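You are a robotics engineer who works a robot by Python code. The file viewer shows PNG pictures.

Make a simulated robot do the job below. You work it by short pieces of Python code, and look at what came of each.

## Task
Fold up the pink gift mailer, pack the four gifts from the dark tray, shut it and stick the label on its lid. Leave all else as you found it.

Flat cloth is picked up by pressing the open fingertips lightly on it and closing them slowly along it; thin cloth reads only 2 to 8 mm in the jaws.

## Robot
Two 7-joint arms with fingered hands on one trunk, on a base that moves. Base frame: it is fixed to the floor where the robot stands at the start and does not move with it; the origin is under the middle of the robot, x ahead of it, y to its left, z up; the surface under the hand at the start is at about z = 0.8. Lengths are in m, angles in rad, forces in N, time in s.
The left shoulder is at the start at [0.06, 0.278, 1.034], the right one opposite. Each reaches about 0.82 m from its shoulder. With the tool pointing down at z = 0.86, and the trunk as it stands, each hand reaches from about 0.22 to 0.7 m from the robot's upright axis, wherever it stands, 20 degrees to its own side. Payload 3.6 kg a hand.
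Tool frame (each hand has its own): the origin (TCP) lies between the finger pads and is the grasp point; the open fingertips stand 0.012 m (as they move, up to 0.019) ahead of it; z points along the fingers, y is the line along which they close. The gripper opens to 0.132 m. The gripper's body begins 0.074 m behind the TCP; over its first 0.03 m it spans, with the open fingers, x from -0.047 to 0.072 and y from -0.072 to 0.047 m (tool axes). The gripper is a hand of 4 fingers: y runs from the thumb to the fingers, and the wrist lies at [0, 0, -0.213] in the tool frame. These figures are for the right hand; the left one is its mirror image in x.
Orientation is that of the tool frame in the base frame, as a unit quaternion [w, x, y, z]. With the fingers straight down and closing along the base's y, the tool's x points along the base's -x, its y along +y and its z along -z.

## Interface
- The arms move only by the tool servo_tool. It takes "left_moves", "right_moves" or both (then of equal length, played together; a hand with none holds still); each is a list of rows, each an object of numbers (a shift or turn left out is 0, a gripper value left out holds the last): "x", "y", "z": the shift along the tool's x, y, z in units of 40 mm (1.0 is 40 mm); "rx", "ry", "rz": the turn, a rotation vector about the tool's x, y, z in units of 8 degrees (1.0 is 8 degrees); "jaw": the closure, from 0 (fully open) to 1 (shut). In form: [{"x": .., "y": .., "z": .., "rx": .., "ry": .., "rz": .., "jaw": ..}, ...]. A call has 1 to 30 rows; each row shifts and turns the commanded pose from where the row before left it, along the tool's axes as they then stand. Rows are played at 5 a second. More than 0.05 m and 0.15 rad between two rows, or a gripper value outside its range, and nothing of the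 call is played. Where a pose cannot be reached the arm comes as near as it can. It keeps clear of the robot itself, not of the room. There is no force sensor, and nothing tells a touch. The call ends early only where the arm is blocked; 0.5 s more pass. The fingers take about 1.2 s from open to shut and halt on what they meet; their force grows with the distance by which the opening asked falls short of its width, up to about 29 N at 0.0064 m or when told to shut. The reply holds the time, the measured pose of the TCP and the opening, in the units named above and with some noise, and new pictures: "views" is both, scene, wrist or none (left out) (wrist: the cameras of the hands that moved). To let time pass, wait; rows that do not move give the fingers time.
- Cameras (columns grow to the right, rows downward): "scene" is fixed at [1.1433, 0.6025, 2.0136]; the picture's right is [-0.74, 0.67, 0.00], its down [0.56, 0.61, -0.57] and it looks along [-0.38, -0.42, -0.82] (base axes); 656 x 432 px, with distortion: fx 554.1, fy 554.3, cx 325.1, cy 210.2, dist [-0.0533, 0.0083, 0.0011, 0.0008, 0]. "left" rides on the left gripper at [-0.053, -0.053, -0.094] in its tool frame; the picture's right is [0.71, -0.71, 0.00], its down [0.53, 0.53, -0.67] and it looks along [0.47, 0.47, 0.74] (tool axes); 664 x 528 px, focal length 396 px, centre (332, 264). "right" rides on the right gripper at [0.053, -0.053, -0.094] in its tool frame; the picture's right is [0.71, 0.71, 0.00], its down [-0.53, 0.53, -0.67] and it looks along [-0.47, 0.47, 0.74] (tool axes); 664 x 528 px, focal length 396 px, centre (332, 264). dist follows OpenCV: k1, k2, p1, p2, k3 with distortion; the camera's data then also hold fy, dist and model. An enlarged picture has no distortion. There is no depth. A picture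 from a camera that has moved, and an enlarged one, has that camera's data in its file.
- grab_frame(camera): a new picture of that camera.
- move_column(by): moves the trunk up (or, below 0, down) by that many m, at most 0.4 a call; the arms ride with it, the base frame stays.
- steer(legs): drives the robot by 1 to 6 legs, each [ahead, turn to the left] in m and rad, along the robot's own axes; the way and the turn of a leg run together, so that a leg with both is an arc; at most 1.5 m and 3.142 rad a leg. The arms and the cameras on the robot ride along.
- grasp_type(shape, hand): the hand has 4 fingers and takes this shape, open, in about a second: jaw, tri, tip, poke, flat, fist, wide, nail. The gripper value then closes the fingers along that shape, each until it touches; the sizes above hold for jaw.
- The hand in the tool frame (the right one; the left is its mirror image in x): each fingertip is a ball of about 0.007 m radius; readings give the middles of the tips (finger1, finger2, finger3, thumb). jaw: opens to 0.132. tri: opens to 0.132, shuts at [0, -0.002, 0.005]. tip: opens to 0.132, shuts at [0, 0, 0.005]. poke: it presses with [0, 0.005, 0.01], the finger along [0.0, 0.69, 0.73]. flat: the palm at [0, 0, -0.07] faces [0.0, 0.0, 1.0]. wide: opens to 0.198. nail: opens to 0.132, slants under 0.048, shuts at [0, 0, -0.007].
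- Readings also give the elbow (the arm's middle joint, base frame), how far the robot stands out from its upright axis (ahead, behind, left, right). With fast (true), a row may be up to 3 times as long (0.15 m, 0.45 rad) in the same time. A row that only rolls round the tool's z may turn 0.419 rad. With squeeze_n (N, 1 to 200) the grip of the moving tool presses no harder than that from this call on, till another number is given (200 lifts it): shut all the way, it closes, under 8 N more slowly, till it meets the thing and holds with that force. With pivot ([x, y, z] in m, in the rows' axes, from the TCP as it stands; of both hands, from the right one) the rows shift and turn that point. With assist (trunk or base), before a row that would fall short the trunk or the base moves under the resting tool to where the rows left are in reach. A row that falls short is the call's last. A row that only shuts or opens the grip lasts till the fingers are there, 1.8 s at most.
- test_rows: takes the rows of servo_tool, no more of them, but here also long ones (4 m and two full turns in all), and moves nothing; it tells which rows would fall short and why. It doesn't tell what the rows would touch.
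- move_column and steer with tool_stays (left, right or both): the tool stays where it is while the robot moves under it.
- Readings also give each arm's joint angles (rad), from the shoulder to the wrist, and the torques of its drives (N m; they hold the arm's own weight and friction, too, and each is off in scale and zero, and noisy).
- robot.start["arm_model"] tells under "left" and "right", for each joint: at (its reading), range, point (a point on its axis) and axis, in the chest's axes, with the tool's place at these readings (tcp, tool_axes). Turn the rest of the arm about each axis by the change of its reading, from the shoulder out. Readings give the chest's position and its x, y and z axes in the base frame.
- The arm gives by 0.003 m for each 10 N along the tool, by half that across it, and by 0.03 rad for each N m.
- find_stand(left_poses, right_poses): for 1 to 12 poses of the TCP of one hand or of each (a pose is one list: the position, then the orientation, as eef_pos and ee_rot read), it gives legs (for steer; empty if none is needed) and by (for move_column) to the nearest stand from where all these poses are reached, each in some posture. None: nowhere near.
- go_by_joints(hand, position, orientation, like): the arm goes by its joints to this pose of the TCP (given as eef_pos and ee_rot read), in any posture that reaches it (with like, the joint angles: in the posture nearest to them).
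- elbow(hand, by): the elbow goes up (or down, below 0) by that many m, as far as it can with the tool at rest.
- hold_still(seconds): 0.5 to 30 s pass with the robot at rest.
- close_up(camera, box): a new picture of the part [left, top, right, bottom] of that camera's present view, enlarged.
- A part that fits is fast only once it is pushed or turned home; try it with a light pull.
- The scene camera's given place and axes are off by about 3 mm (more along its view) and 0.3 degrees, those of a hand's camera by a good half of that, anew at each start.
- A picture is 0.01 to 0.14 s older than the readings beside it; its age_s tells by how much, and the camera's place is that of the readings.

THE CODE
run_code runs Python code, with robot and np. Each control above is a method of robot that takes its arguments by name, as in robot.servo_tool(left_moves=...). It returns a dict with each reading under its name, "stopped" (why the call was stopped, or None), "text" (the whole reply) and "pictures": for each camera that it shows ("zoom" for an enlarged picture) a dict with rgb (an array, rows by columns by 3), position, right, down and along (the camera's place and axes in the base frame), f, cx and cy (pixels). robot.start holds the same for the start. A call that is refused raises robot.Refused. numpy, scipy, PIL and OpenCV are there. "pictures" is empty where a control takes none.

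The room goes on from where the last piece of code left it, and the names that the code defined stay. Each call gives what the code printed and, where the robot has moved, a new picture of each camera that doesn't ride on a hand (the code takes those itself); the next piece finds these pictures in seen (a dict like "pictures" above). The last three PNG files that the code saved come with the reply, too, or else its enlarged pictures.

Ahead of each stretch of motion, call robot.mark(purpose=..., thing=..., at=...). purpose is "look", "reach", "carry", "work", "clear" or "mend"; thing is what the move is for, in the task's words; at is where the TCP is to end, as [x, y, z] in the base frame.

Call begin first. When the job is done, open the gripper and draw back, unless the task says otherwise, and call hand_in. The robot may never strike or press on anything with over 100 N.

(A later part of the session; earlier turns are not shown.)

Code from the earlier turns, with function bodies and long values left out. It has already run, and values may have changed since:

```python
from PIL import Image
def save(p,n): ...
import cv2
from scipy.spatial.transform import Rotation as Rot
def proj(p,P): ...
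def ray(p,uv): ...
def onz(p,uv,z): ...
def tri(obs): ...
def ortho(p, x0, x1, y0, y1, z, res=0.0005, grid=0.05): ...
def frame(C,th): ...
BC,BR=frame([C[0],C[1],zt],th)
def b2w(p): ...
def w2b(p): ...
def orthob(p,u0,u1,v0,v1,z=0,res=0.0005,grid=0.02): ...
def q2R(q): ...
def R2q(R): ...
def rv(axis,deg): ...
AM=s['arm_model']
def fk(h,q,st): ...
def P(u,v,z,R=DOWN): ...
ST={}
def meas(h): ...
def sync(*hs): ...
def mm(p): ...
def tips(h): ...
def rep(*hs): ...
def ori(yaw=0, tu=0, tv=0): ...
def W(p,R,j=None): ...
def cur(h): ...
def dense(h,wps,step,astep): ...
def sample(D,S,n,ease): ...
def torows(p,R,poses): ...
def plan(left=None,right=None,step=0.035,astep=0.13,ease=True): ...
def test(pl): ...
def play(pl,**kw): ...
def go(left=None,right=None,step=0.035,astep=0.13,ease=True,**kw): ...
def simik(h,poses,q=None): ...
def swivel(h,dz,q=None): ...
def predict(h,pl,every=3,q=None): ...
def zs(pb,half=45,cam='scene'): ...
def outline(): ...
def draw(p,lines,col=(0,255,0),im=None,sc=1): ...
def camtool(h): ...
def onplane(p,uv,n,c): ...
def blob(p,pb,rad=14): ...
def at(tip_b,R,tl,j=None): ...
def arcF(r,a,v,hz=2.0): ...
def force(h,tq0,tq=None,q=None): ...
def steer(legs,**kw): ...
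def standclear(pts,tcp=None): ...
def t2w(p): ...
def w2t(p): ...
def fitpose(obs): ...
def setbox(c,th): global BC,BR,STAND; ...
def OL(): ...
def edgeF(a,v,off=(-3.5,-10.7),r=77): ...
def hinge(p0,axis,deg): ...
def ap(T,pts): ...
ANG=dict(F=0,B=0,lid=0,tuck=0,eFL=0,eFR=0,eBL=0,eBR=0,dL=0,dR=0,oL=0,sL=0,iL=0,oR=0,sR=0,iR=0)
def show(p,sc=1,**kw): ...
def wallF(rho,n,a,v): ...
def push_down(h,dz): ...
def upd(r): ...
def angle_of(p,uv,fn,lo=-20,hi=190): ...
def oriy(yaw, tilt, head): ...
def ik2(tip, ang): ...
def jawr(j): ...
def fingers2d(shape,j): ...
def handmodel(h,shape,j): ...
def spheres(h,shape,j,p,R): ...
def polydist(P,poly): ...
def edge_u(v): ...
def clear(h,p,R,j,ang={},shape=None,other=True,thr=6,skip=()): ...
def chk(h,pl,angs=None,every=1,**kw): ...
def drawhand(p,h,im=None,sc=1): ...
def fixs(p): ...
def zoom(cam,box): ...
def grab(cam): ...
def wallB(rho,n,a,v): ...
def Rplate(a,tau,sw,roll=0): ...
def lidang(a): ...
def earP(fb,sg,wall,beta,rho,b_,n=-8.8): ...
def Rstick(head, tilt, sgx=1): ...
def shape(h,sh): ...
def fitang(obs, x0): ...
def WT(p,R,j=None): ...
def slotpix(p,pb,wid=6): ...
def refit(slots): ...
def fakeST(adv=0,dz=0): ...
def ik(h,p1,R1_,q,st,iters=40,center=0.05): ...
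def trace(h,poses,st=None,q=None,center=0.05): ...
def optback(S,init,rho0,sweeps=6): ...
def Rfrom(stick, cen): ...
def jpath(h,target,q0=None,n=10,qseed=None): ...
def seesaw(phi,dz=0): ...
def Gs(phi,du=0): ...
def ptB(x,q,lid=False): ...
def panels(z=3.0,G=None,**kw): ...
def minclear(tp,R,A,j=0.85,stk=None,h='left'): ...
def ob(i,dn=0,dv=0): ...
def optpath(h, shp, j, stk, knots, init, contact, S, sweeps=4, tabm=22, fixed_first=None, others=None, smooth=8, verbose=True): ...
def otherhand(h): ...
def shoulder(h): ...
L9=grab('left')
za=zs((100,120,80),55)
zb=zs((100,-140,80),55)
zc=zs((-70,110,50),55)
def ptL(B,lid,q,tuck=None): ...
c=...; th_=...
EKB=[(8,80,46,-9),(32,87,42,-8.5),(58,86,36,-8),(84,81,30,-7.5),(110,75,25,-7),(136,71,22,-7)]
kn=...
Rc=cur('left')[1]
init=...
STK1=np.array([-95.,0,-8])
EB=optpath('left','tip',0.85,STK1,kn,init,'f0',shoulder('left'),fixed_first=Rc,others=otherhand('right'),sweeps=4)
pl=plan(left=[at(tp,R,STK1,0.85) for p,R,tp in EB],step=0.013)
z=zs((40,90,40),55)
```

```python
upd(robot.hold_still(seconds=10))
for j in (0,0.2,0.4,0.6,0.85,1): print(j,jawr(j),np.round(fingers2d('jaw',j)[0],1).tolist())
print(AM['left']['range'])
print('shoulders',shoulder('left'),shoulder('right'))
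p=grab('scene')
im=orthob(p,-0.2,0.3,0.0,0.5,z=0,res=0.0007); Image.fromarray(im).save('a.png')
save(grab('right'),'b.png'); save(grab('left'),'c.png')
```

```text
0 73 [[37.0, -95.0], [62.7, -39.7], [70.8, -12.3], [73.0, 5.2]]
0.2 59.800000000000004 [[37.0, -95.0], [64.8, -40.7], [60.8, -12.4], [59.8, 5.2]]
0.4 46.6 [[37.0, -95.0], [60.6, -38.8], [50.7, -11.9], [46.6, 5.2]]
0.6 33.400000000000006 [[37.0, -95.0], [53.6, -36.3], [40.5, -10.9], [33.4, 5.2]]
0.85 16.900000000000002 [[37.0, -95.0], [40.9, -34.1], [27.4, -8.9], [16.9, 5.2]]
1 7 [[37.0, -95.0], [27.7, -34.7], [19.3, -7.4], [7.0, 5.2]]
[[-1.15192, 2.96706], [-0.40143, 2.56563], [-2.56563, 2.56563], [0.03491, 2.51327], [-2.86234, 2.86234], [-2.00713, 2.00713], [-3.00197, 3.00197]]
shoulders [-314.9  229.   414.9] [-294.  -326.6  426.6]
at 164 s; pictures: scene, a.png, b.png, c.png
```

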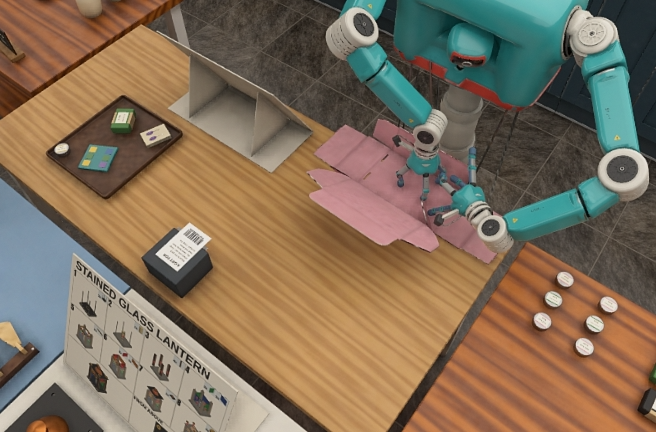

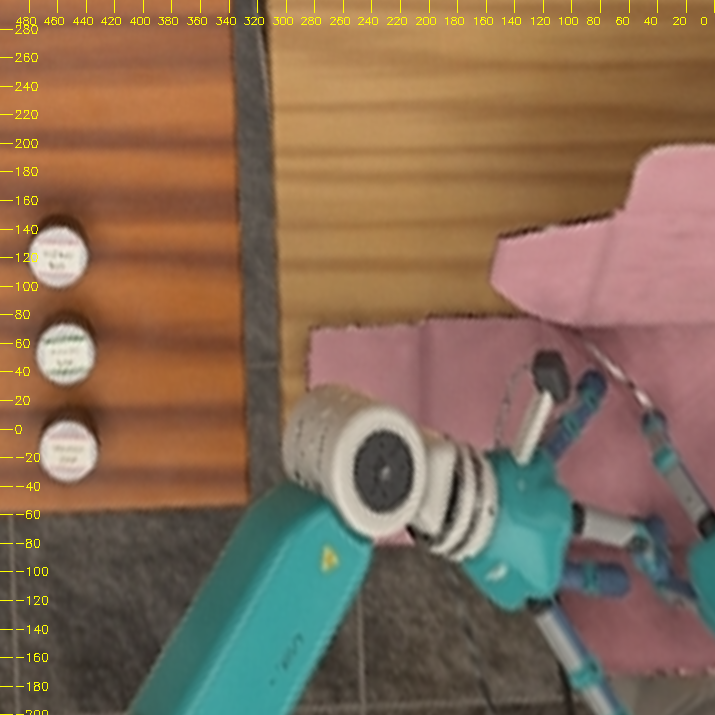

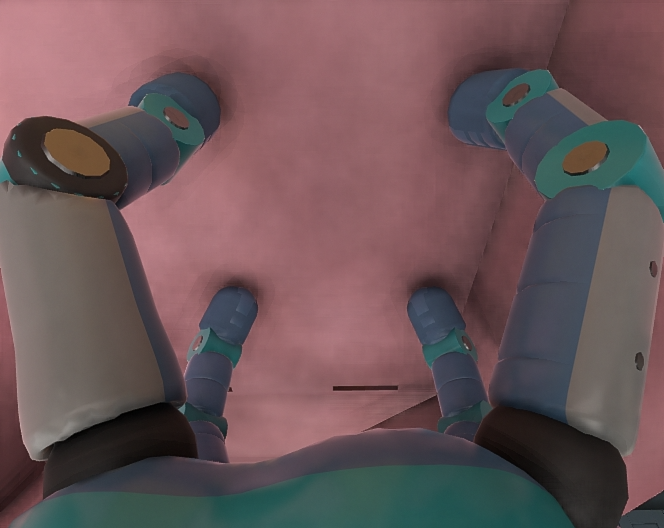

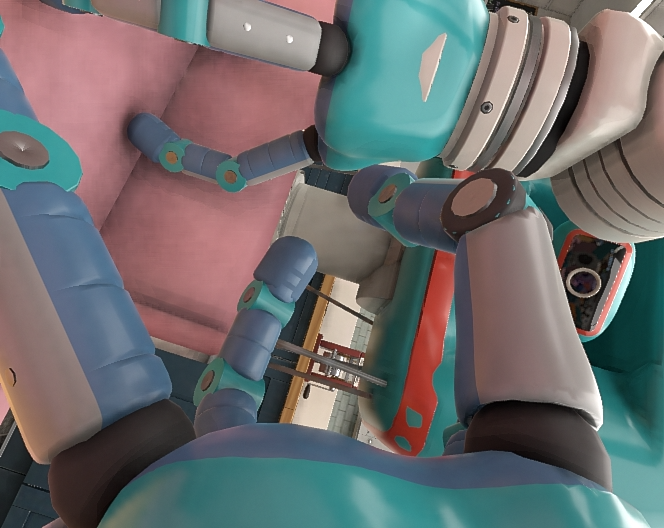

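```python
z=zs((90,0,80),110); save(z,'a.png')
Image.fromarray(show(z,sc=1.5,**{**ANG,'eBL':138})).save('b.png')
print(z['rgb'].shape, mm(z['position']))
```

```text
(437, 656, 3) [ 846.8  395.7 1215.1]
at 164 s; pictures: a.png, b.png
```

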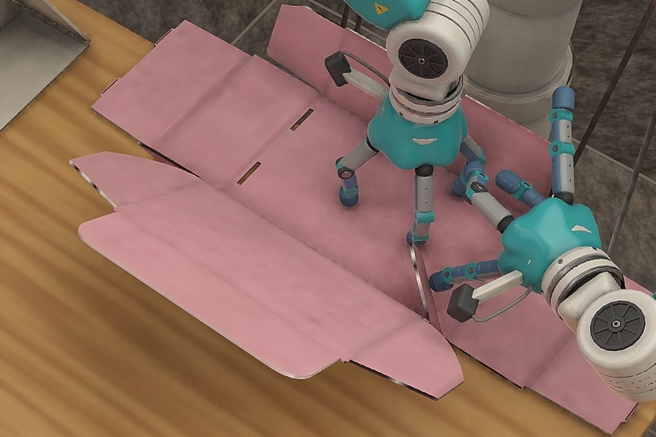

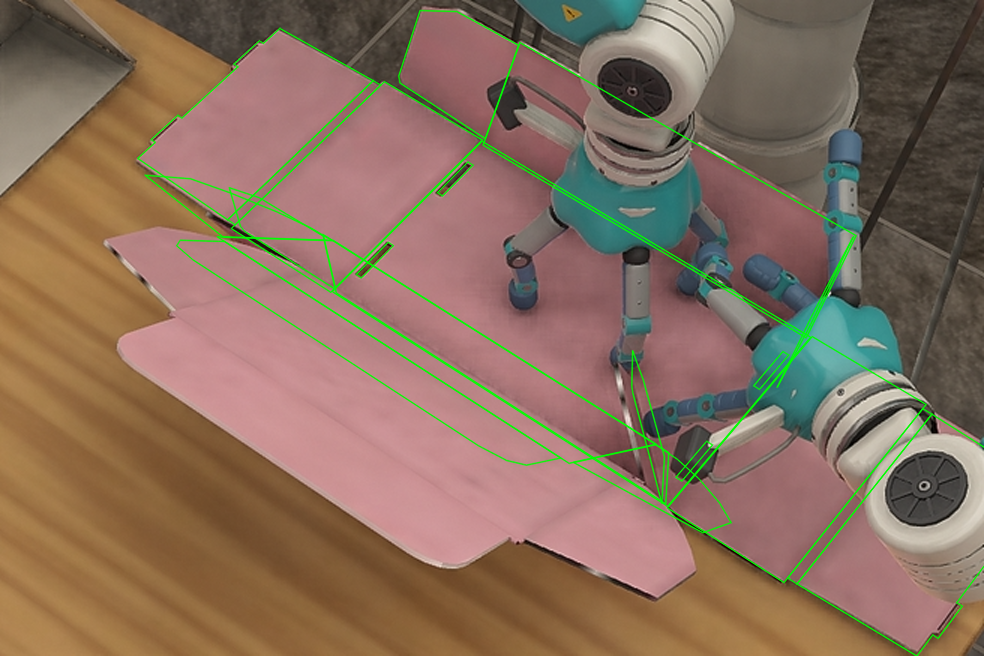

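```python
obs=[(z,(346,360),lambda x:ptL(x[0],x[1],(313,113,3))),(z,(116,209),lambda x:ptL(x[0],x[1],(313,-113,3))),
     (z,(427,319),lambda x:earP('B',1,x[0],x[2],76,0,0)),(z,(412,243),lambda x:earP('B',1,x[0],x[2],59,74.5,0))]
x,res=fitang(obs,[65,-31,138]); print(x,res)
Image.fromarray(show(z,sc=1.5,**{**ANG,'B':x[0],'lid':x[1],'eBL':x[2]})).save('b.png')
```

```text
[ 61.7 -27.3 138.3] [ 0.1  1.  -1.  -1.4  4.2  2.9 -0.2 -0.8]
at 164 s; pictures: b.png
```

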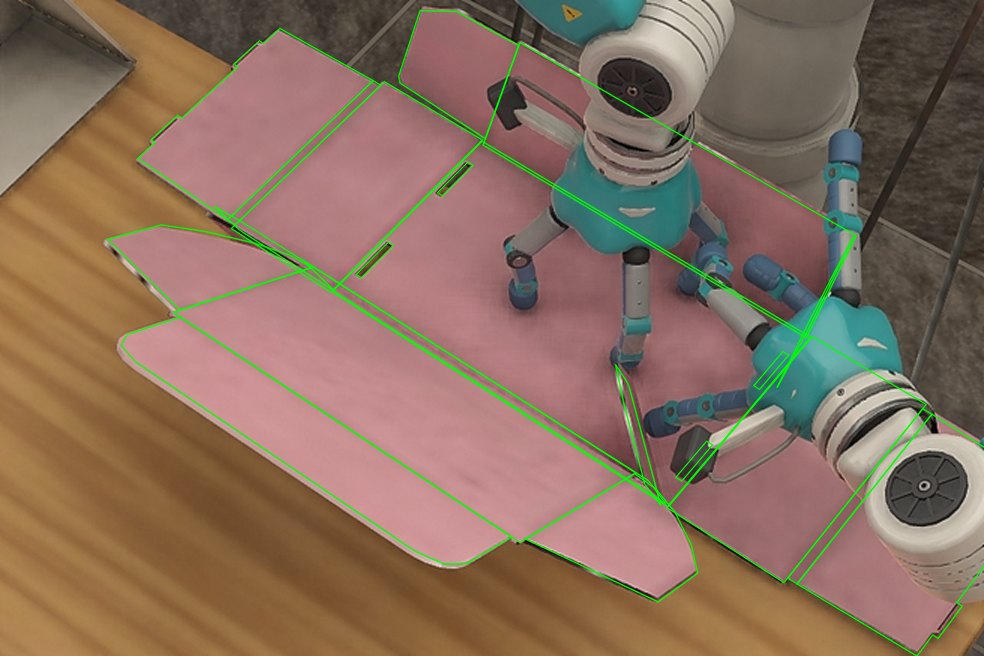

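```python
way=[at(EB[4][2],EB[4][1],STK1,0.85),at(EB[3][2]+[2,0,6],EB[3][1],STK1,0.85),at(EB[2][2]+[0,6,22],EB[2][1],STK1,0.85),at(EB[2][2]+[-25,40,50],EB[2][1],STK1,0.85)]
pl=plan(left=way,step=0.02)
chk('left',pl,lambda t:{**ANG,'B':62+12*min(1,t*2),'lid':-28,'eBL':max(78,138-150*t)},every=2,thr=3)
test(pl)
robot.mark(purpose='clear',thing='left back ear of the pink mailer',at=list(map(float,pl['left'][-1][0])))
r=play(pl); rep('left')
z=zs((90,0,80),110); save(z,'a.png')
Image.fromarray(show(z,sc=1.5,**{**ANG,'B':74,'lid':-28,'eBL':80})).save('b.png')
```

```text
left 10 rows: every row is in reach
t 166.5 stopped None
left [-63.6 219.4 138.9] z [-0.51 -0.81 -0.29] y [-0.35  0.51 -0.78] gap 0.0195  err [-1.  -0.2 -1.3] rot 0.5 elbow [-162.  500.  370.]
   q [0.918, 1.276, -1.471, 1.665, -0.398, 1.375, -1.534] tq [8.58, 8.21, 5.55, 0.45, 0.52, 0.33, -0.05]
   tips [[15.0, 199.0, 89.6], [-72.0, 222.6, 125.7], [-133.5, 253.6, 192.3], [-60.3, 207.4, 150.2]]
at 167 s; pictures: scene, a.png, b.png
```

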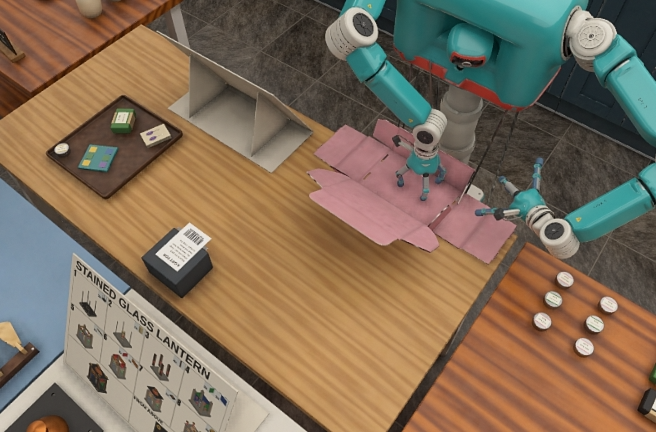

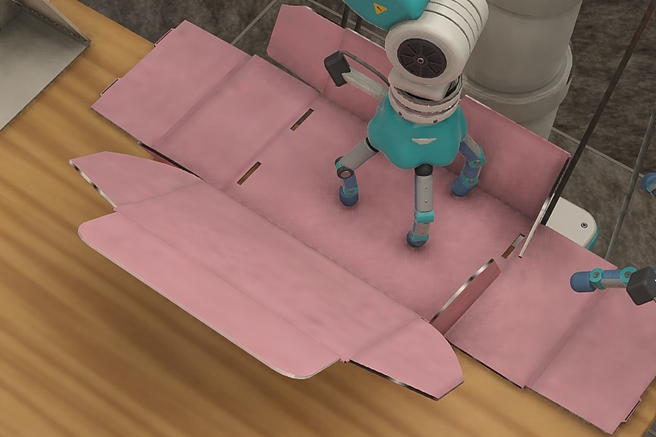

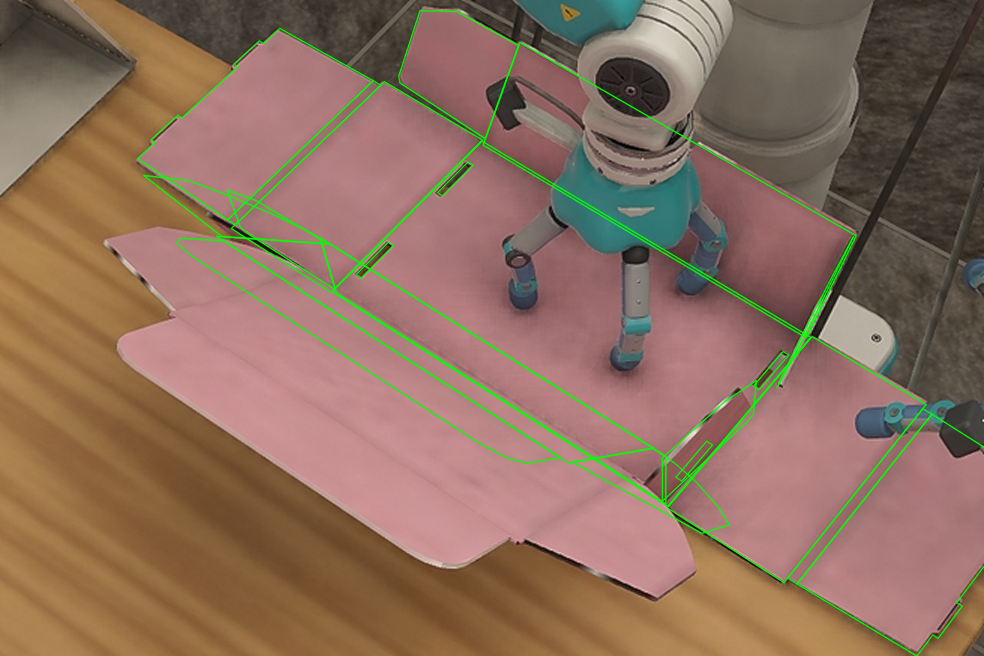

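```python
obs=[(z,(346,360),lambda x:ptL(x[0],x[1],(313,113,3))),(z,(116,209),lambda x:ptL(x[0],x[1],(313,-113,3))),
     (z,(492,259),lambda x:earP('B',1,x[0],x[2],59,74.5,0))]
x,res=fitang(obs,[65,-31,85]); print(x,res)
ANG.update(B=62,lid=-27.5,eBL=float(x[2]))
def kn(B,rho,n,v,touch=()):
    return dict(ang={**ANG,'B':B},tip=lambda x,B=B:wallB(rho+3*x[0],n,B,v+1.5*x[1]),touch=touch)
print(list(panels().keys()))
K=[kn(62,55,-22,160),kn(62,52,-16,128),kn(62,52,-12,104,('B',)),kn(78,54,-9,104,('B','eBL')),kn(93,55,-9,104,('B','eBL'))]
Ri=[Rfrom((0.05,-1,-0.2),(-0.85,0,0.5))]*5
PB=optpath('left','tip',0.85,STK1,K,Ri,'f0',shoulder('left'),others=otherhand('right'),fixed_first=cur('left')[1])
trace('left',[(p,R) for p,R,tp in PB]);
```

```text
[ 61.2 -26.4  82.8] [ 0.   1.  -1.1 -1.5  0.3 -0.3]
['base', 'F', 'B', 'lid', 'tuck', 'eFL', 'eBL', 'dL', 'oL', 'sL', 'iL', 'slot1L', 'slot-1L', 'eFR', 'eBR', 'dR', 'oR', 'sR', 'iR', 'slot1R', 'slot-1R']
0 tip [124. 160.  40.] [0. 0.] z [-0.55 -0.79 -0.28] stick [-0.01 -0.86 -0.51] wrist [161. 356. 145.] {}
1 tip [118. 128.  40.] [0. 0.] z [-0.6  -0.74 -0.3 ] stick [-0.06 -0.89 -0.45] wrist [166. 327. 136.] {}
2 tip [114. 105.  42.] [0.  0.4] z [-0.65 -0.67 -0.35] stick [-0.12 -0.9  -0.42] wrist [176. 300. 136.] {'eBL': np.float64(2.0), 'reach': np.float64(1.3)}
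3 tip [ 99. 104.  52.] [-0.2  0.2] z [-0.49 -0.87  0.11] stick [-0.01 -0.98 -0.21] wrist [132. 326.  80.] {'dL': np.float64(0.9), 'reach': np.float64(0.3)}
4 tip [ 85. 104.  57.] [0. 0.] z [-0.48 -0.87  0.11] stick [-0.01 -0.98 -0.21] wrist [118. 326.  85.] {}
[ 45. 188.  85.] q [ 0.99  0.8  -1.48  0.95 -0.41  1.65 -1.66] err 0 elbow [-78. 402. 302.]
[ 38. 169.  73.] q [ 1.    0.74 -1.49  0.93 -0.46  1.66 -1.82] err 0 elbow [-70. 385. 294.]
[ 37. 157.  61.] q [ 1.03  0.67 -1.5   0.88 -0.53  1.68 -1.99] err 0 elbow [-59. 365. 292.]
[ 28. 141. 104.] q [ 0.87  0.69 -1.42  0.9  -0.13  1.75 -1.63] err 0 elbow [-90. 382. 257.]
[ 14. 141. 109.] q [ 0.85  0.75 -1.42  1.02 -0.14  1.68 -1.63] err 0 elbow [-99. 399. 262.]
at 167 s; pictures: none, as the robot has not moved
```

```python
R2=PB[2][1]; R4=PB[4][1]
from scipy.spatial.transform import Slerp
def rmix(Ra,Rb,t): return Slerp([0,1],Rot.from_matrix([Ra,Rb]))(t).as_matrix()
w1=[at((75,190,66),rmix(cur('left')[1],PB[0][1],0.5),STK1,0.85),at((122,150,41),PB[1][1],STK1,0.85),at((117,104,41),R2,STK1,0.85)]
pl=plan(left=w1,step=0.025); chk('left',pl,ANG,thr=3); test(pl)
robot.mark(purpose='reach',thing='back wall of the pink mailer',at=list(map(float,pl['left'][-1][0])))
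r=play(pl); rep('left')
if not r['stopped']:
    TQL1=np.array(ST['left_joint torques'])
    w2=[at((99,104,51),rmix(R2,R4,0.6),STK1,0.85),at((79,104,55),rmix(R2,R4,0.8),STK1,0.85)]
    pl=plan(left=w2,step=0.01); chk('left',pl,lambda t:{**ANG,'B':62+31*t},thr=1,every=2)
    robot.mark(purpose='work',thing='back wall of the pink mailer',at=list(map(float,pl['left'][-1][0])))
    r=play(pl); rep('left')
z=zs((90,0,80),110); save(z,'a.png')
Image.fromarray(show(z,sc=1.5,**{**ANG,'B':90})).save('b.png')
```

```text
left 9 rows: every row is in reach
t 168.8 stopped None
left [ 40.  157.5  60.9] z [-0.65 -0.67 -0.35] y [ 0.06  0.42 -0.91] gap 0.0195  err [-0.1  0.6  0.6] rot 0.4 elbow [-60. 365. 288.]
   q [1.021, 0.674, -1.459, 0.878, -0.565, 1.686, -1.97] tq [12.45, 7.32, 4.02, 0.55, 0.51, 0.26, 0.0]
   tips [[117.8, 106.4, 42.3], [37.0, 160.2, 45.4], [-26.6, 220.0, 84.7], [35.9, 147.6, 73.8]]
2 [ 30. 151.  78.] {'dL:cam': -9.5}
4 [ 20. 146.  92.] {'B:f0d': -0.5, 'B:f0m': 0.2, 'B:f0T': -1.0, 'eBL:f0m': 0.2, 'dL:cam': -7.7}
6 [  8. 144.  99.] {'B:f0d': -6.5, 'B:f0m': -5.6, 'B:f0T': -7.1, 'eBL:f0d': -2.5, 'eBL:f0m': -5.6}
7 [  5. 144. 101.] {'B:f0d': -5.3, 'B:f0m': -4.3, 'B:f0T': -6.0, 'eBL:f0d': -1.9, 'eBL:f0m': -4.3}
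t 170.9 stopped None
left [  7.6 145.8  99.1] z [-0.53 -0.85  0.02] y [-0.41  0.23 -0.88] gap 0.0195  err [ 2.3  2.3 -1.6] rot 1.1 elbow [-98. 408. 268.]
   q [0.859, 0.782, -1.398, 1.068, -0.243, 1.658, -1.696] tq [9.18, 5.3, 3.71, 2.28, 0.29, 1.18, 0.03]
   tips [[86.7, 108.7, 52.7], [-1.7, 144.7, 86.1], [-58.5, 197.0, 142.9], [11.7, 138.1, 113.4]]
at 171 s; pictures: scene, a.png, b.png
```

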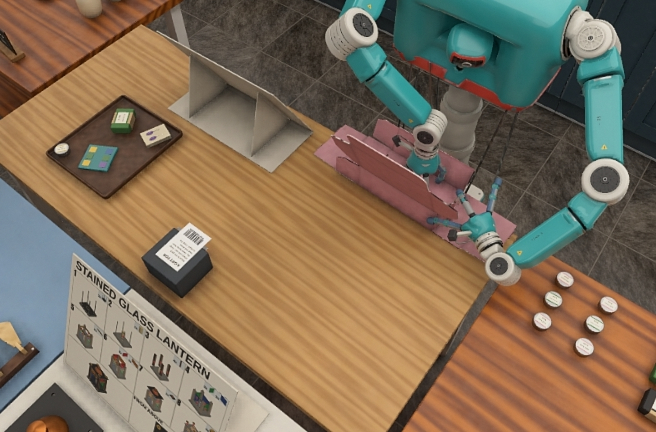

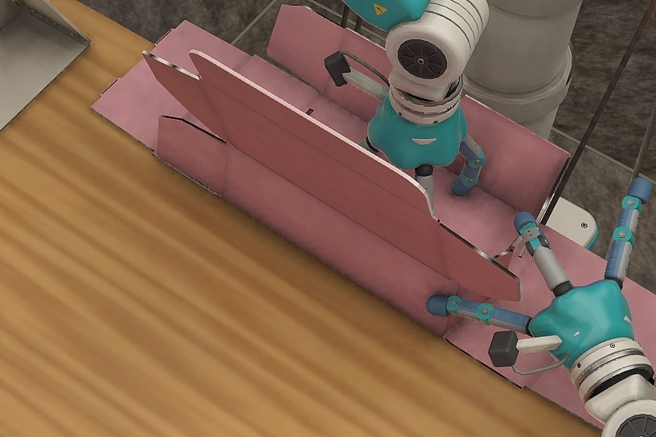

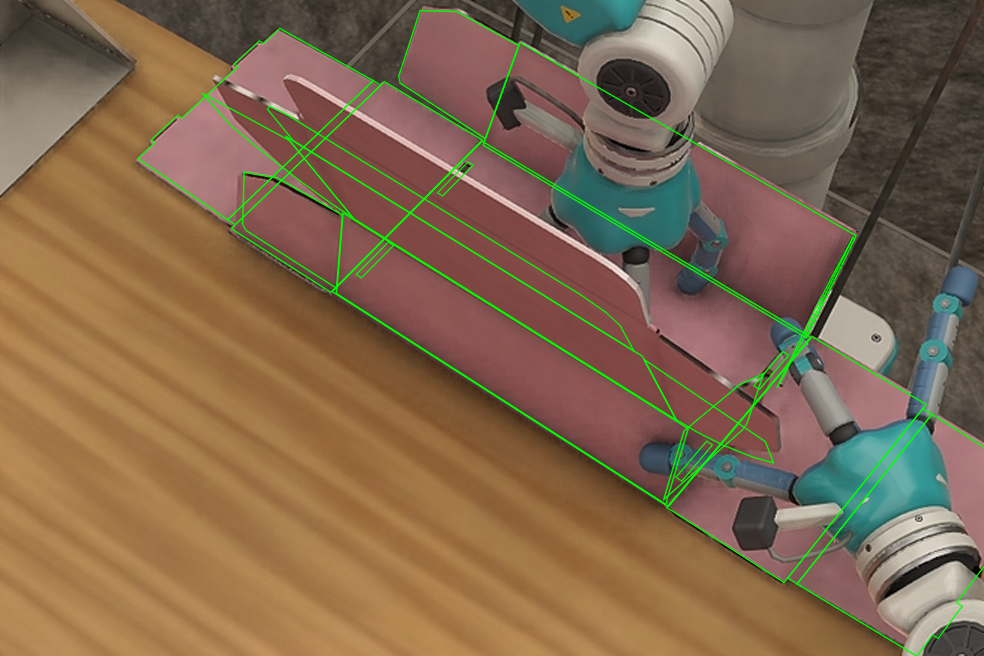

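```python
obs=[(z,(437,221),lambda x:ptL(x[0],x[1],(313,113,1.5))),(z,(199,79),lambda x:ptL(x[0],x[1],(313,-113,1.5))),
     (z,(228,143),lambda x:earP('B',-1,x[0],0,77,0,0))]
print(fitang(obs,[90,-20]))
upd(robot.hold_still(seconds=15))
z=zs((90,0,80),110); save(z,'a.png'); rep('left')
```

```text
(array([ 90.7, -23.3]), array([ 0.5,  2.1,  0.6, -1.4, -0.3, -0.1]))
t 185.9 stopped None
left [  6.3 145.9  98.7] z [-0.54 -0.84  0.02] y [-0.41  0.24 -0.88] gap 0.0195  err [ 1.   2.4 -2. ] rot 0.8 elbow [-98. 408. 268.]
   q [0.859, 0.78, -1.4, 1.07, -0.244, 1.662, -1.698] tq [10.27, 6.2, 4.0, 1.18, 0.37, 0.43, 0.06]
   tips [[88.6, 109.4, 50.7], [-3.0, 144.9, 85.7], [-59.7, 198.9, 143.1], [10.3, 138.1, 113.0]]
at 186 s; pictures: scene, a.png
```

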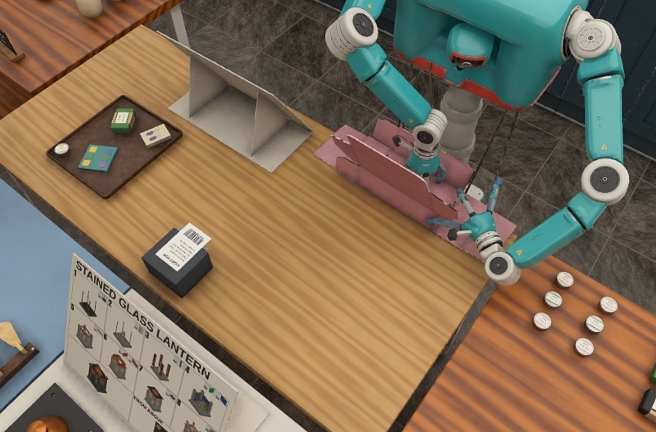

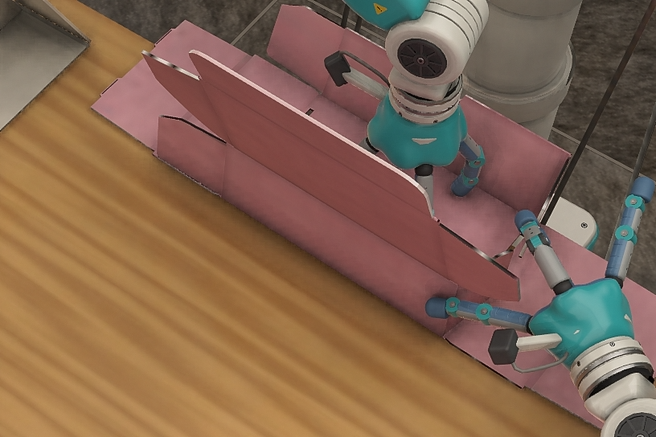

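```python
ANG.update(B=90.7,lid=-23.3)
Rc=cur('left')[1]
for Bq in (76,82):
  print('B',Bq)
  w=[at((92,106,52),Rc,STK1,0.85),at((103,114,48),Rc,STK1,0.85),at((104,140,46),Rc,STK1,0.85),at((70,190,56),Rc,STK1,0.85)]
  pl=plan(left=w,step=0.012); chk('left',pl,lambda t:{**ANG,'B':max(Bq,91-60*t)},thr=4)
print(len(pl['left']))
```

```text
B 76
0 [ 11. 144. 100.] {'B:f0d': -2.0, 'B:f0m': -0.9, 'B:f0T': -2.6, 'eBL:f0d': 0.1, 'eBL:f0m': -0.9}
1 [ 20. 147.  97.] {'B:f0d': 3.0, 'B:f0T': 2.5, 'eBL:f0d': 3.7}
B 82
0 [ 11. 144. 100.] {'B:f0d': -2.0, 'B:f0m': -0.9, 'B:f0T': -2.6, 'eBL:f0d': 0.1, 'eBL:f0m': -0.9}
1 [ 20. 147.  97.] {'B:f0d': 3.0, 'B:f0T': 2.5, 'eBL:f0d': 3.7}
12
at 186 s; pictures: none, as the robot has not moved
```

```python
pl=plan(left=w,step=0.012)
robot.mark(purpose='clear',thing='back wall of the pink mailer',at=list(map(float,pl['left'][-1][0])))
r=play(pl); rep('left')
z=zs((90,0,80),110); save(z,'a.png')
Image.fromarray(show(z,sc=1.5,**{**ANG,'B':80})).save('b.png')
```

```text
t 188.8 stopped None
left [ -4.  230.2  99.5] z [-0.54 -0.84  0.02] y [-0.41  0.24 -0.88] gap 0.0195  err [-0.3  0.6 -2.2] rot 0.5 elbow [-118.  431.  274.]
   q [0.812, 0.873, -1.374, 0.962, -0.278, 1.862, -1.759] tq [9.91, 8.77, 4.47, -0.13, 0.53, 0.43, -0.1]
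   tips [[70.4, 190.3, 54.7], [-13.4, 229.2, 86.6], [-69.7, 283.4, 144.1], [0.1, 222.4, 113.8]]
at 189 s; pictures: scene, a.png, b.png
```

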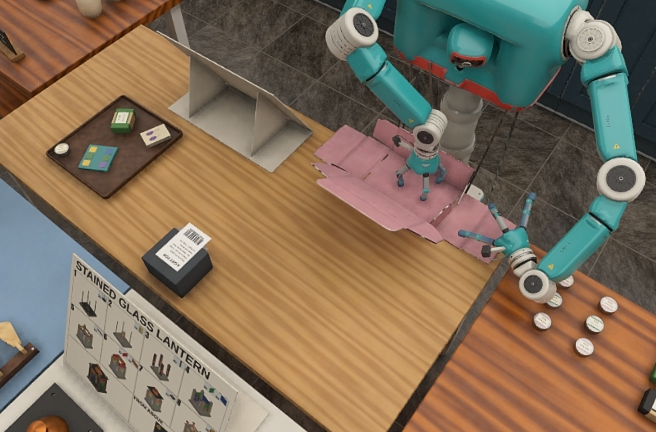

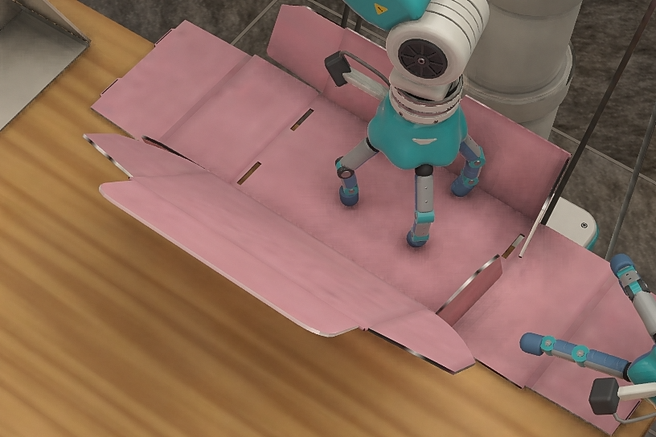

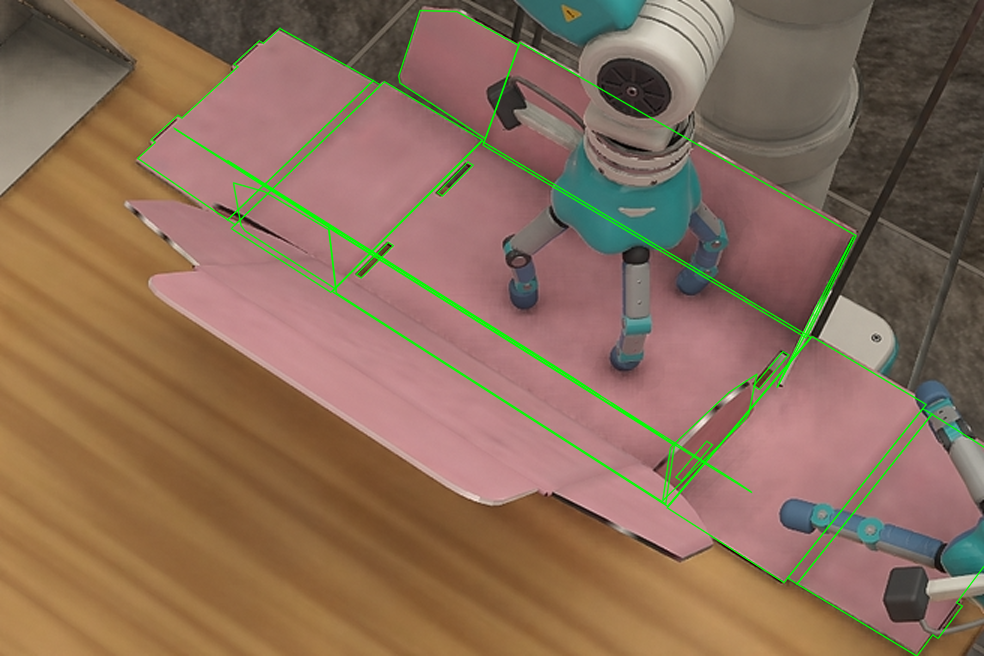

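```python
obs=[(z,(363,329),lambda x:ptL(x[0],x[1],(313,113,3))),(z,(131,179),lambda x:ptL(x[0],x[1],(313,-113,3))),
     (z,(499,256),lambda x:earP('B',1,x[0],x[2],59,74.5,0)),(z,(437,313),lambda x:earP('B',1,x[0],x[2],77,0,0))]
x,res=fitang(obs,[70,-27,85]); print(x,res)
Image.fromarray(show(z,sc=1.5,**{**ANG,'B':x[0],'lid':x[1],'eBL':x[2]})).save('b.png')
z2=zs((30,120,50),32); save(z2,'a.png')
Image.fromarray(show(z2,**{**ANG,'B':x[0],'lid':x[1],'eBL':x[2]})).save('c.png')
```

```text
[ 68.1 -26.5  81.5] [ 1.3  1.4 -0.2 -0.8  0.3 -0.3 -0.1  0.3]
at 189 s; pictures: b.png, a.png, c.png
```

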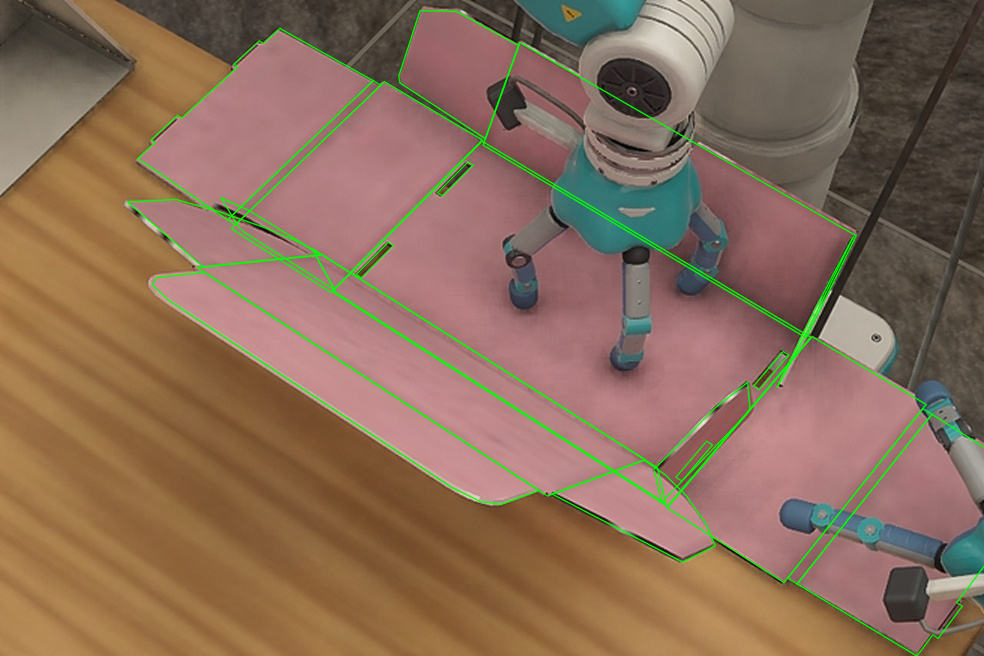

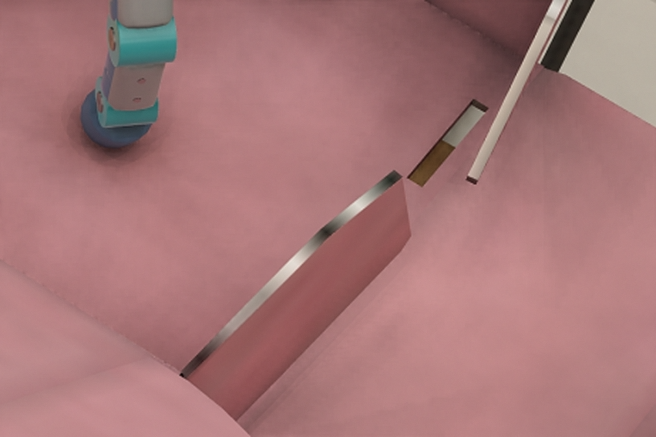

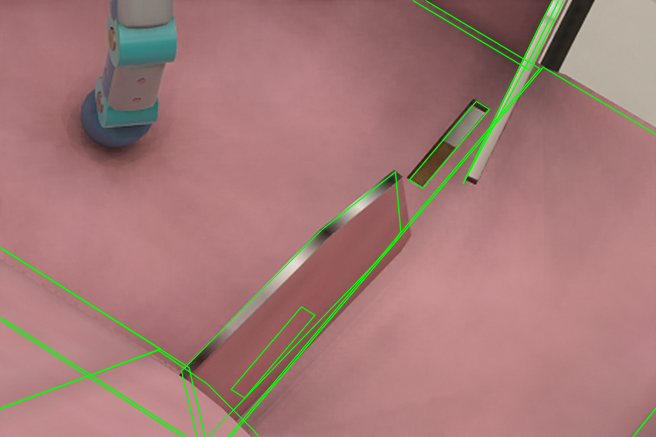

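```python
ANG.update(B=68.1,lid=-26.5,eBL=81.5)
za=zs((90,0,80),110)
upd(robot.hold_still(seconds=10))
zb=zs((90,0,80),110)
d=cv2.absdiff(np.ascontiguousarray(za['rgb']),np.ascontiguousarray(zb['rgb'])); Image.fromarray(np.clip(d.astype(int)*4,0,255).astype(np.uint8)).save('a.png')
Image.fromarray(show(zb,sc=1.5,**ANG)).save('b.png')
```

```text
at 199 s; pictures: scene, a.png, b.png
```

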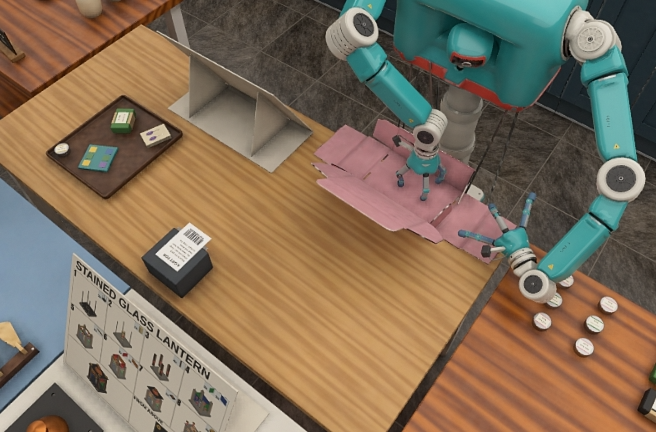

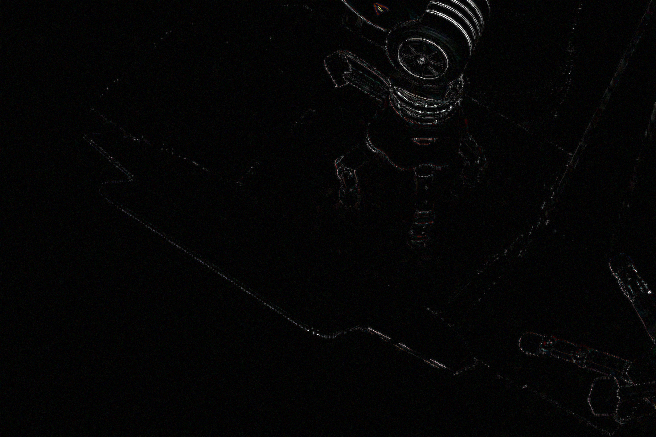

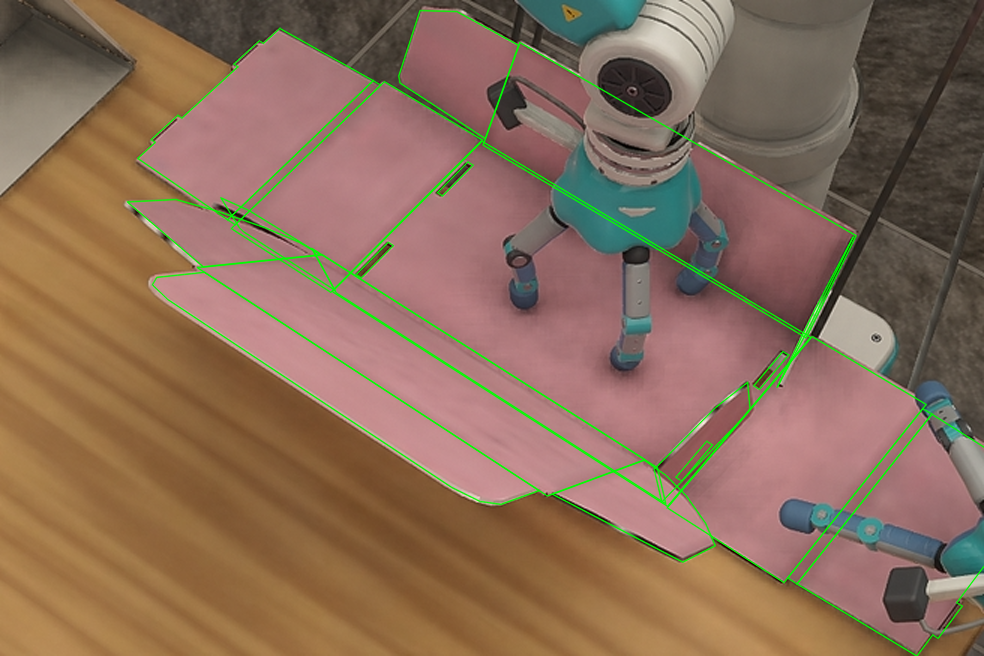

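```python
def Hpose(j,tu,dz,ui=-29.4,vH=-28):
    r=jawr(j); return at((ui,vH,12-dz),ori(45,tu,0),(-r/2,-r/2,5),j)
p0,R0_=cur('right'); print(p0)
wa=[W((p0[0]+2,p0[1],22),ori(45,-1,0),0.35),W((-26,-2,62),ori(45,0,0),0.25),W((-48,-14,100),ori(45,0,0),0.05),W((-76,-25,100),ori(45,0,0),0),Hpose(0,0,-50),Hpose(0,0,-8)]
pl=plan(right=wa,step=0.025); chk('right',pl,ANG,thr=5); test(pl)
for j,tu in ((0,0),(0.2,-2),(0.35,-4),(0.46,-6),(0.46,-7),(0.46,-8)):
    P,R,_=Hpose(j,tu,0); 
    for F in np.arange(68,100,0.5):
        c=clear('right',mm(P),BR.T@R,j,{**ANG,'F':F},thr=0,other=False)
        if not any(k.startswith('F:') for k in c): break
    print(j,tu,mm(P),'F',F,clear('right',mm(P),BR.T@R,j,{**ANG,'F':F},thr=5,other=False))
```

```text
[-29.3   7.2   1.6]
0 [-28.   7.  13.] {'base:f3d': 2.0, 'base:f0T': -1.8, 'base:f1d': 3.9, 'base:f2T': -3.8, 'base:f3T': -3.7, 'base:f2d': 2.0, 'base:f0d': 4.0, 'base:f1T': -1.9, 'table:f2d': 5.0, 'table:f2T': -0.8, 'table:f3T': -0.7}
right 11 rows: every row is in reach
0 0 [-81. -28.  17.] F 68.0 {'base:f3T': 1.5, 'base:f2T': 1.5, 'F:f0p': 1.1, 'F:f1p': 1.1, 'table:f3T': 4.5, 'table:f2T': 4.5}
0.2 -2 [-71.5 -28.   18.5] F 75.5 {'base:f3T': 1.5, 'base:f2T': 1.5, 'F:f0p': 0.2, 'F:f1p': 0.2, 'table:f3T': 4.5, 'table:f2T': 4.5}
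0.35 -4 [-64.2 -28.   19.4] F 83.5 {'base:f3T': 1.5, 'base:f2T': 1.5, 'F:f0p': 0.1, 'F:f1p': 0.1, 'table:f3T': 4.5, 'table:f2T': 4.5}
0.46 -6 [-58.9 -28.   20.1] F 90.0 {'base:f3T': 1.5, 'base:f2T': 1.5, 'F:f1m': 3.1, 'F:f0T': 1.6, 'F:f1d': 2.2, 'F:f1p': 0.2, 'F:f0m': 3.1, 'F:f0d': 2.2, 'F:f1T': 1.6, 'F:f0p': 0.2, 'table:f3T': 4.5, 'table:f2T': 4.5}
0.46 -7 [-58.7 -28.   20.6] F 90.5 {'base:f3T': 1.5, 'base:f2T': 1.5, 'F:f1m': 2.9, 'F:f0T': 1.6, 'F:f1d': 2.2, 'F:f1p': 0.0, 'F:f0m': 2.9, 'F:f0d': 2.2, 'F:f1T': 1.6, 'F:f0p': 0.0, 'table:f3T': 4.5, 'table:f2T': 4.5}
0.46 -8 [-58.6 -28.   21.1] F 91.0 {'base:f3T': 1.5, 'base:f2T': 1.5, 'F:f1m': 2.9, 'F:f0T': 1.7, 'F:f1d': 2.2, 'F:f1p': 0.0, 'F:f0m': 2.9, 'F:f0d': 2.2, 'F:f1T': 1.7, 'F:f0p': 0.0, 'table:f3T': 4.5, 'table:f2T': 4.5}
at 199 s; pictures: scene
```

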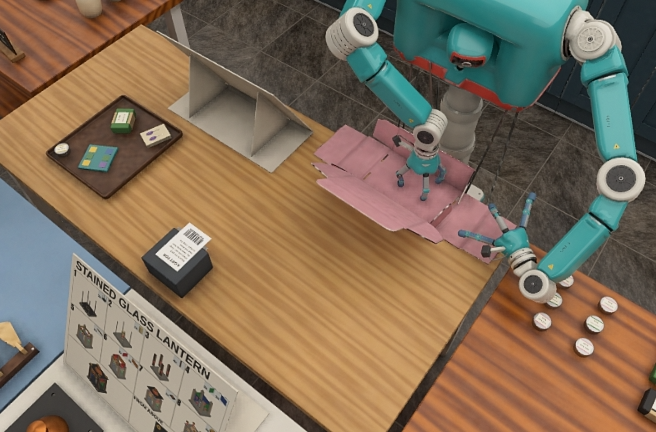

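```python
pl=plan(right=wa,step=0.02)
robot.mark(purpose='reach',thing='front wall and base of the pink mailer',at=list(map(float,pl['right'][-1][0])))
r=play(pl); rep('right'); TQR0=np.array(ST['right_joint torques'])
z=zs((-30,0,40),95); save(z,'a.png')
Image.fromarray(show(z,sc=1.5,**ANG)).save('b.png')
pr=grab('right'); Image.fromarray(show(pr,**ANG)).save('c.png')
```

```text
t 201.6 stopped None
right [-79.2 -28.7  28.5] z [ 0.  0. -1.] y [-0.71  0.7   0.  ] gap 0.1312  err [ 1.8 -0.7  3.5] rot 0.4 elbow [   6. -228.  434.]
   q [1.733, 0.124, -1.967, 1.852, 1.438, -0.859, -0.244] tq [9.1, 4.33, 5.94, 0.63, -0.13, 0.05, 0.05]
   tips [[-130.4, -81.0, 24.1], [-130.9, 21.9, 23.8], [-28.0, 23.6, 23.8], [-26.9, -79.5, 23.7]]
at 202 s; pictures: scene, a.png, b.png, c.png
```

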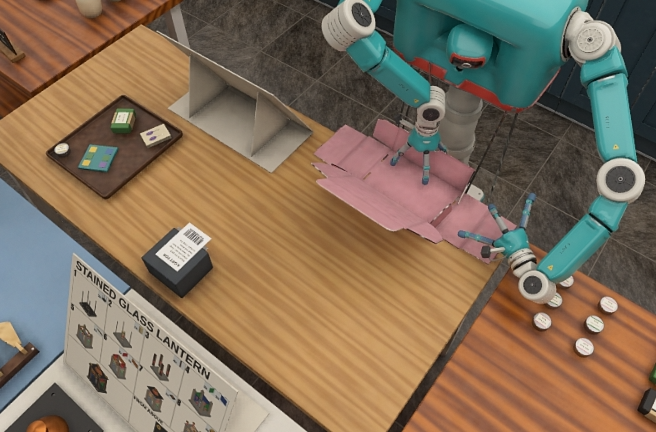

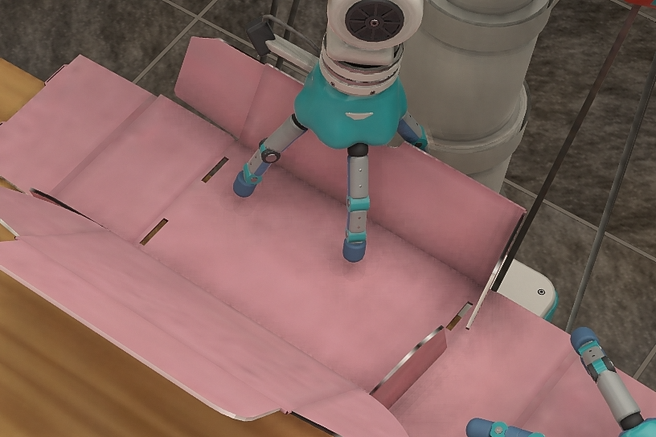

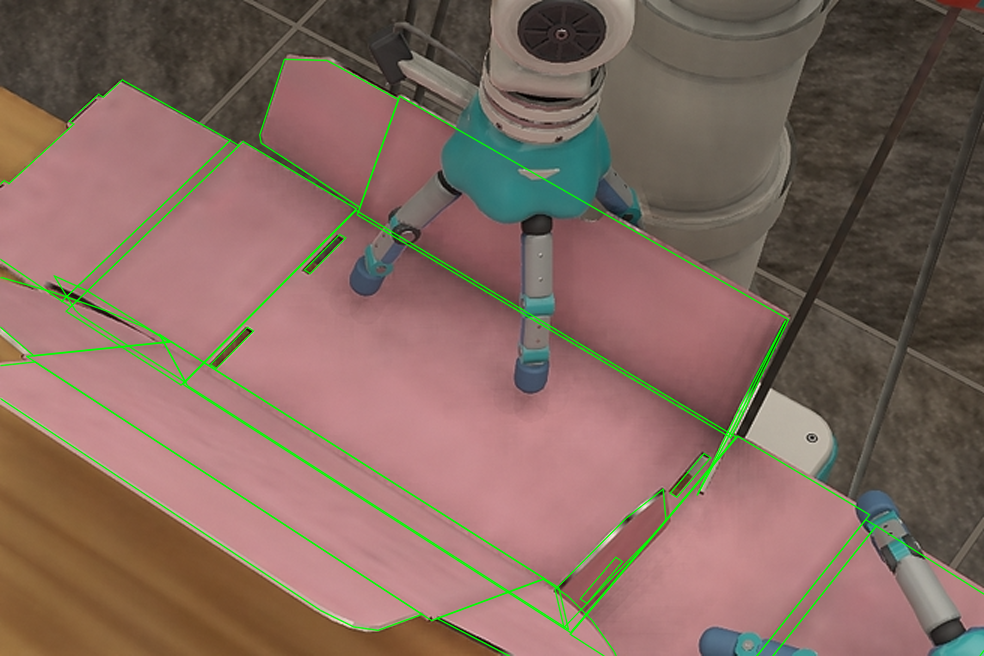

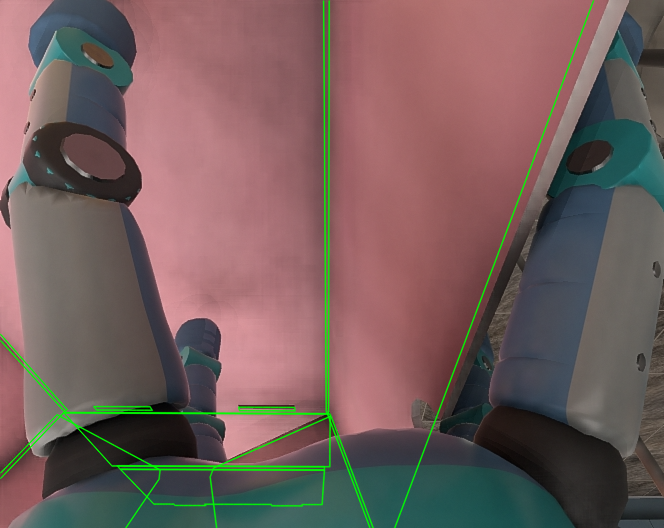

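```python
pl=plan(right=[Hpose(0,0,8,ui=-31)],step=0.006)
robot.mark(purpose='work',thing='front wall and base of the pink mailer',at=list(map(float,Hpose(0.46,-7,10)[0])))
r=play(pl); rep('right'); print('F',force('right',TQR0))
pl=plan(right=[Hpose(0.12,-1,8,ui=-31),Hpose(0.24,-2.5,8,ui=-31),Hpose(0.35,-4.5,9,ui=-31),Hpose(0.45,-7,10,ui=-31)],step=0.004)
r=play(pl); rep('right'); print('F',force('right',TQR0))
z=zs((-30,0,40),95); save(z,'a.png')
Image.fromarray(show(z,sc=1.5,**{**ANG,'F':90})).save('b.png')
pr=grab('right'); Image.fromarray(show(pr,**{**ANG,'F':90})).save('c.png')
```

```text
t 202.5 stopped None
right [-81.3 -27.5  14. ] z [ 0. -0. -1.] y [-0.71  0.7  -0.  ] gap 0.1315  err [1.4 0.5 5. ] rot 0.5 elbow [   7. -224.  419.]
   q [1.719, 0.11, -1.974, 1.84, 1.419, -0.859, -0.234] tq [8.45, 3.53, 3.94, 0.44, -0.18, 0.15, 0.01]
   tips [[-132.5, -79.8, 9.5], [-132.9, 23.1, 9.1], [-30.1, 24.8, 9.4], [-28.3, -79.8, 9.4]]
F [ 0.4  0.2 -6.7]
t 204.5 stopped None
right [-58.  -26.1  20.7] z [-0.1   0.01 -1.  ] y [-0.71  0.7   0.07] gap 0.0973  err [ 2.8  1.9 10. ] rot 1.7 elbow [  13. -249.  415.]
   q [1.672, 0.18, -1.93, 1.742, 1.604, -0.867, -0.506] tq [6.01, 3.56, 0.14, -0.12, 0.09, -0.19, -0.06]
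   tips [[-93.1, -61.5, 16.7], [-92.5, 7.5, 16.9], [-19.4, 14.1, 11.0], [-17.4, -66.2, 10.4]]
F [  0.6  -1.9 -16. ]
at 204 s; pictures: scene, a.png, b.png, c.png
```

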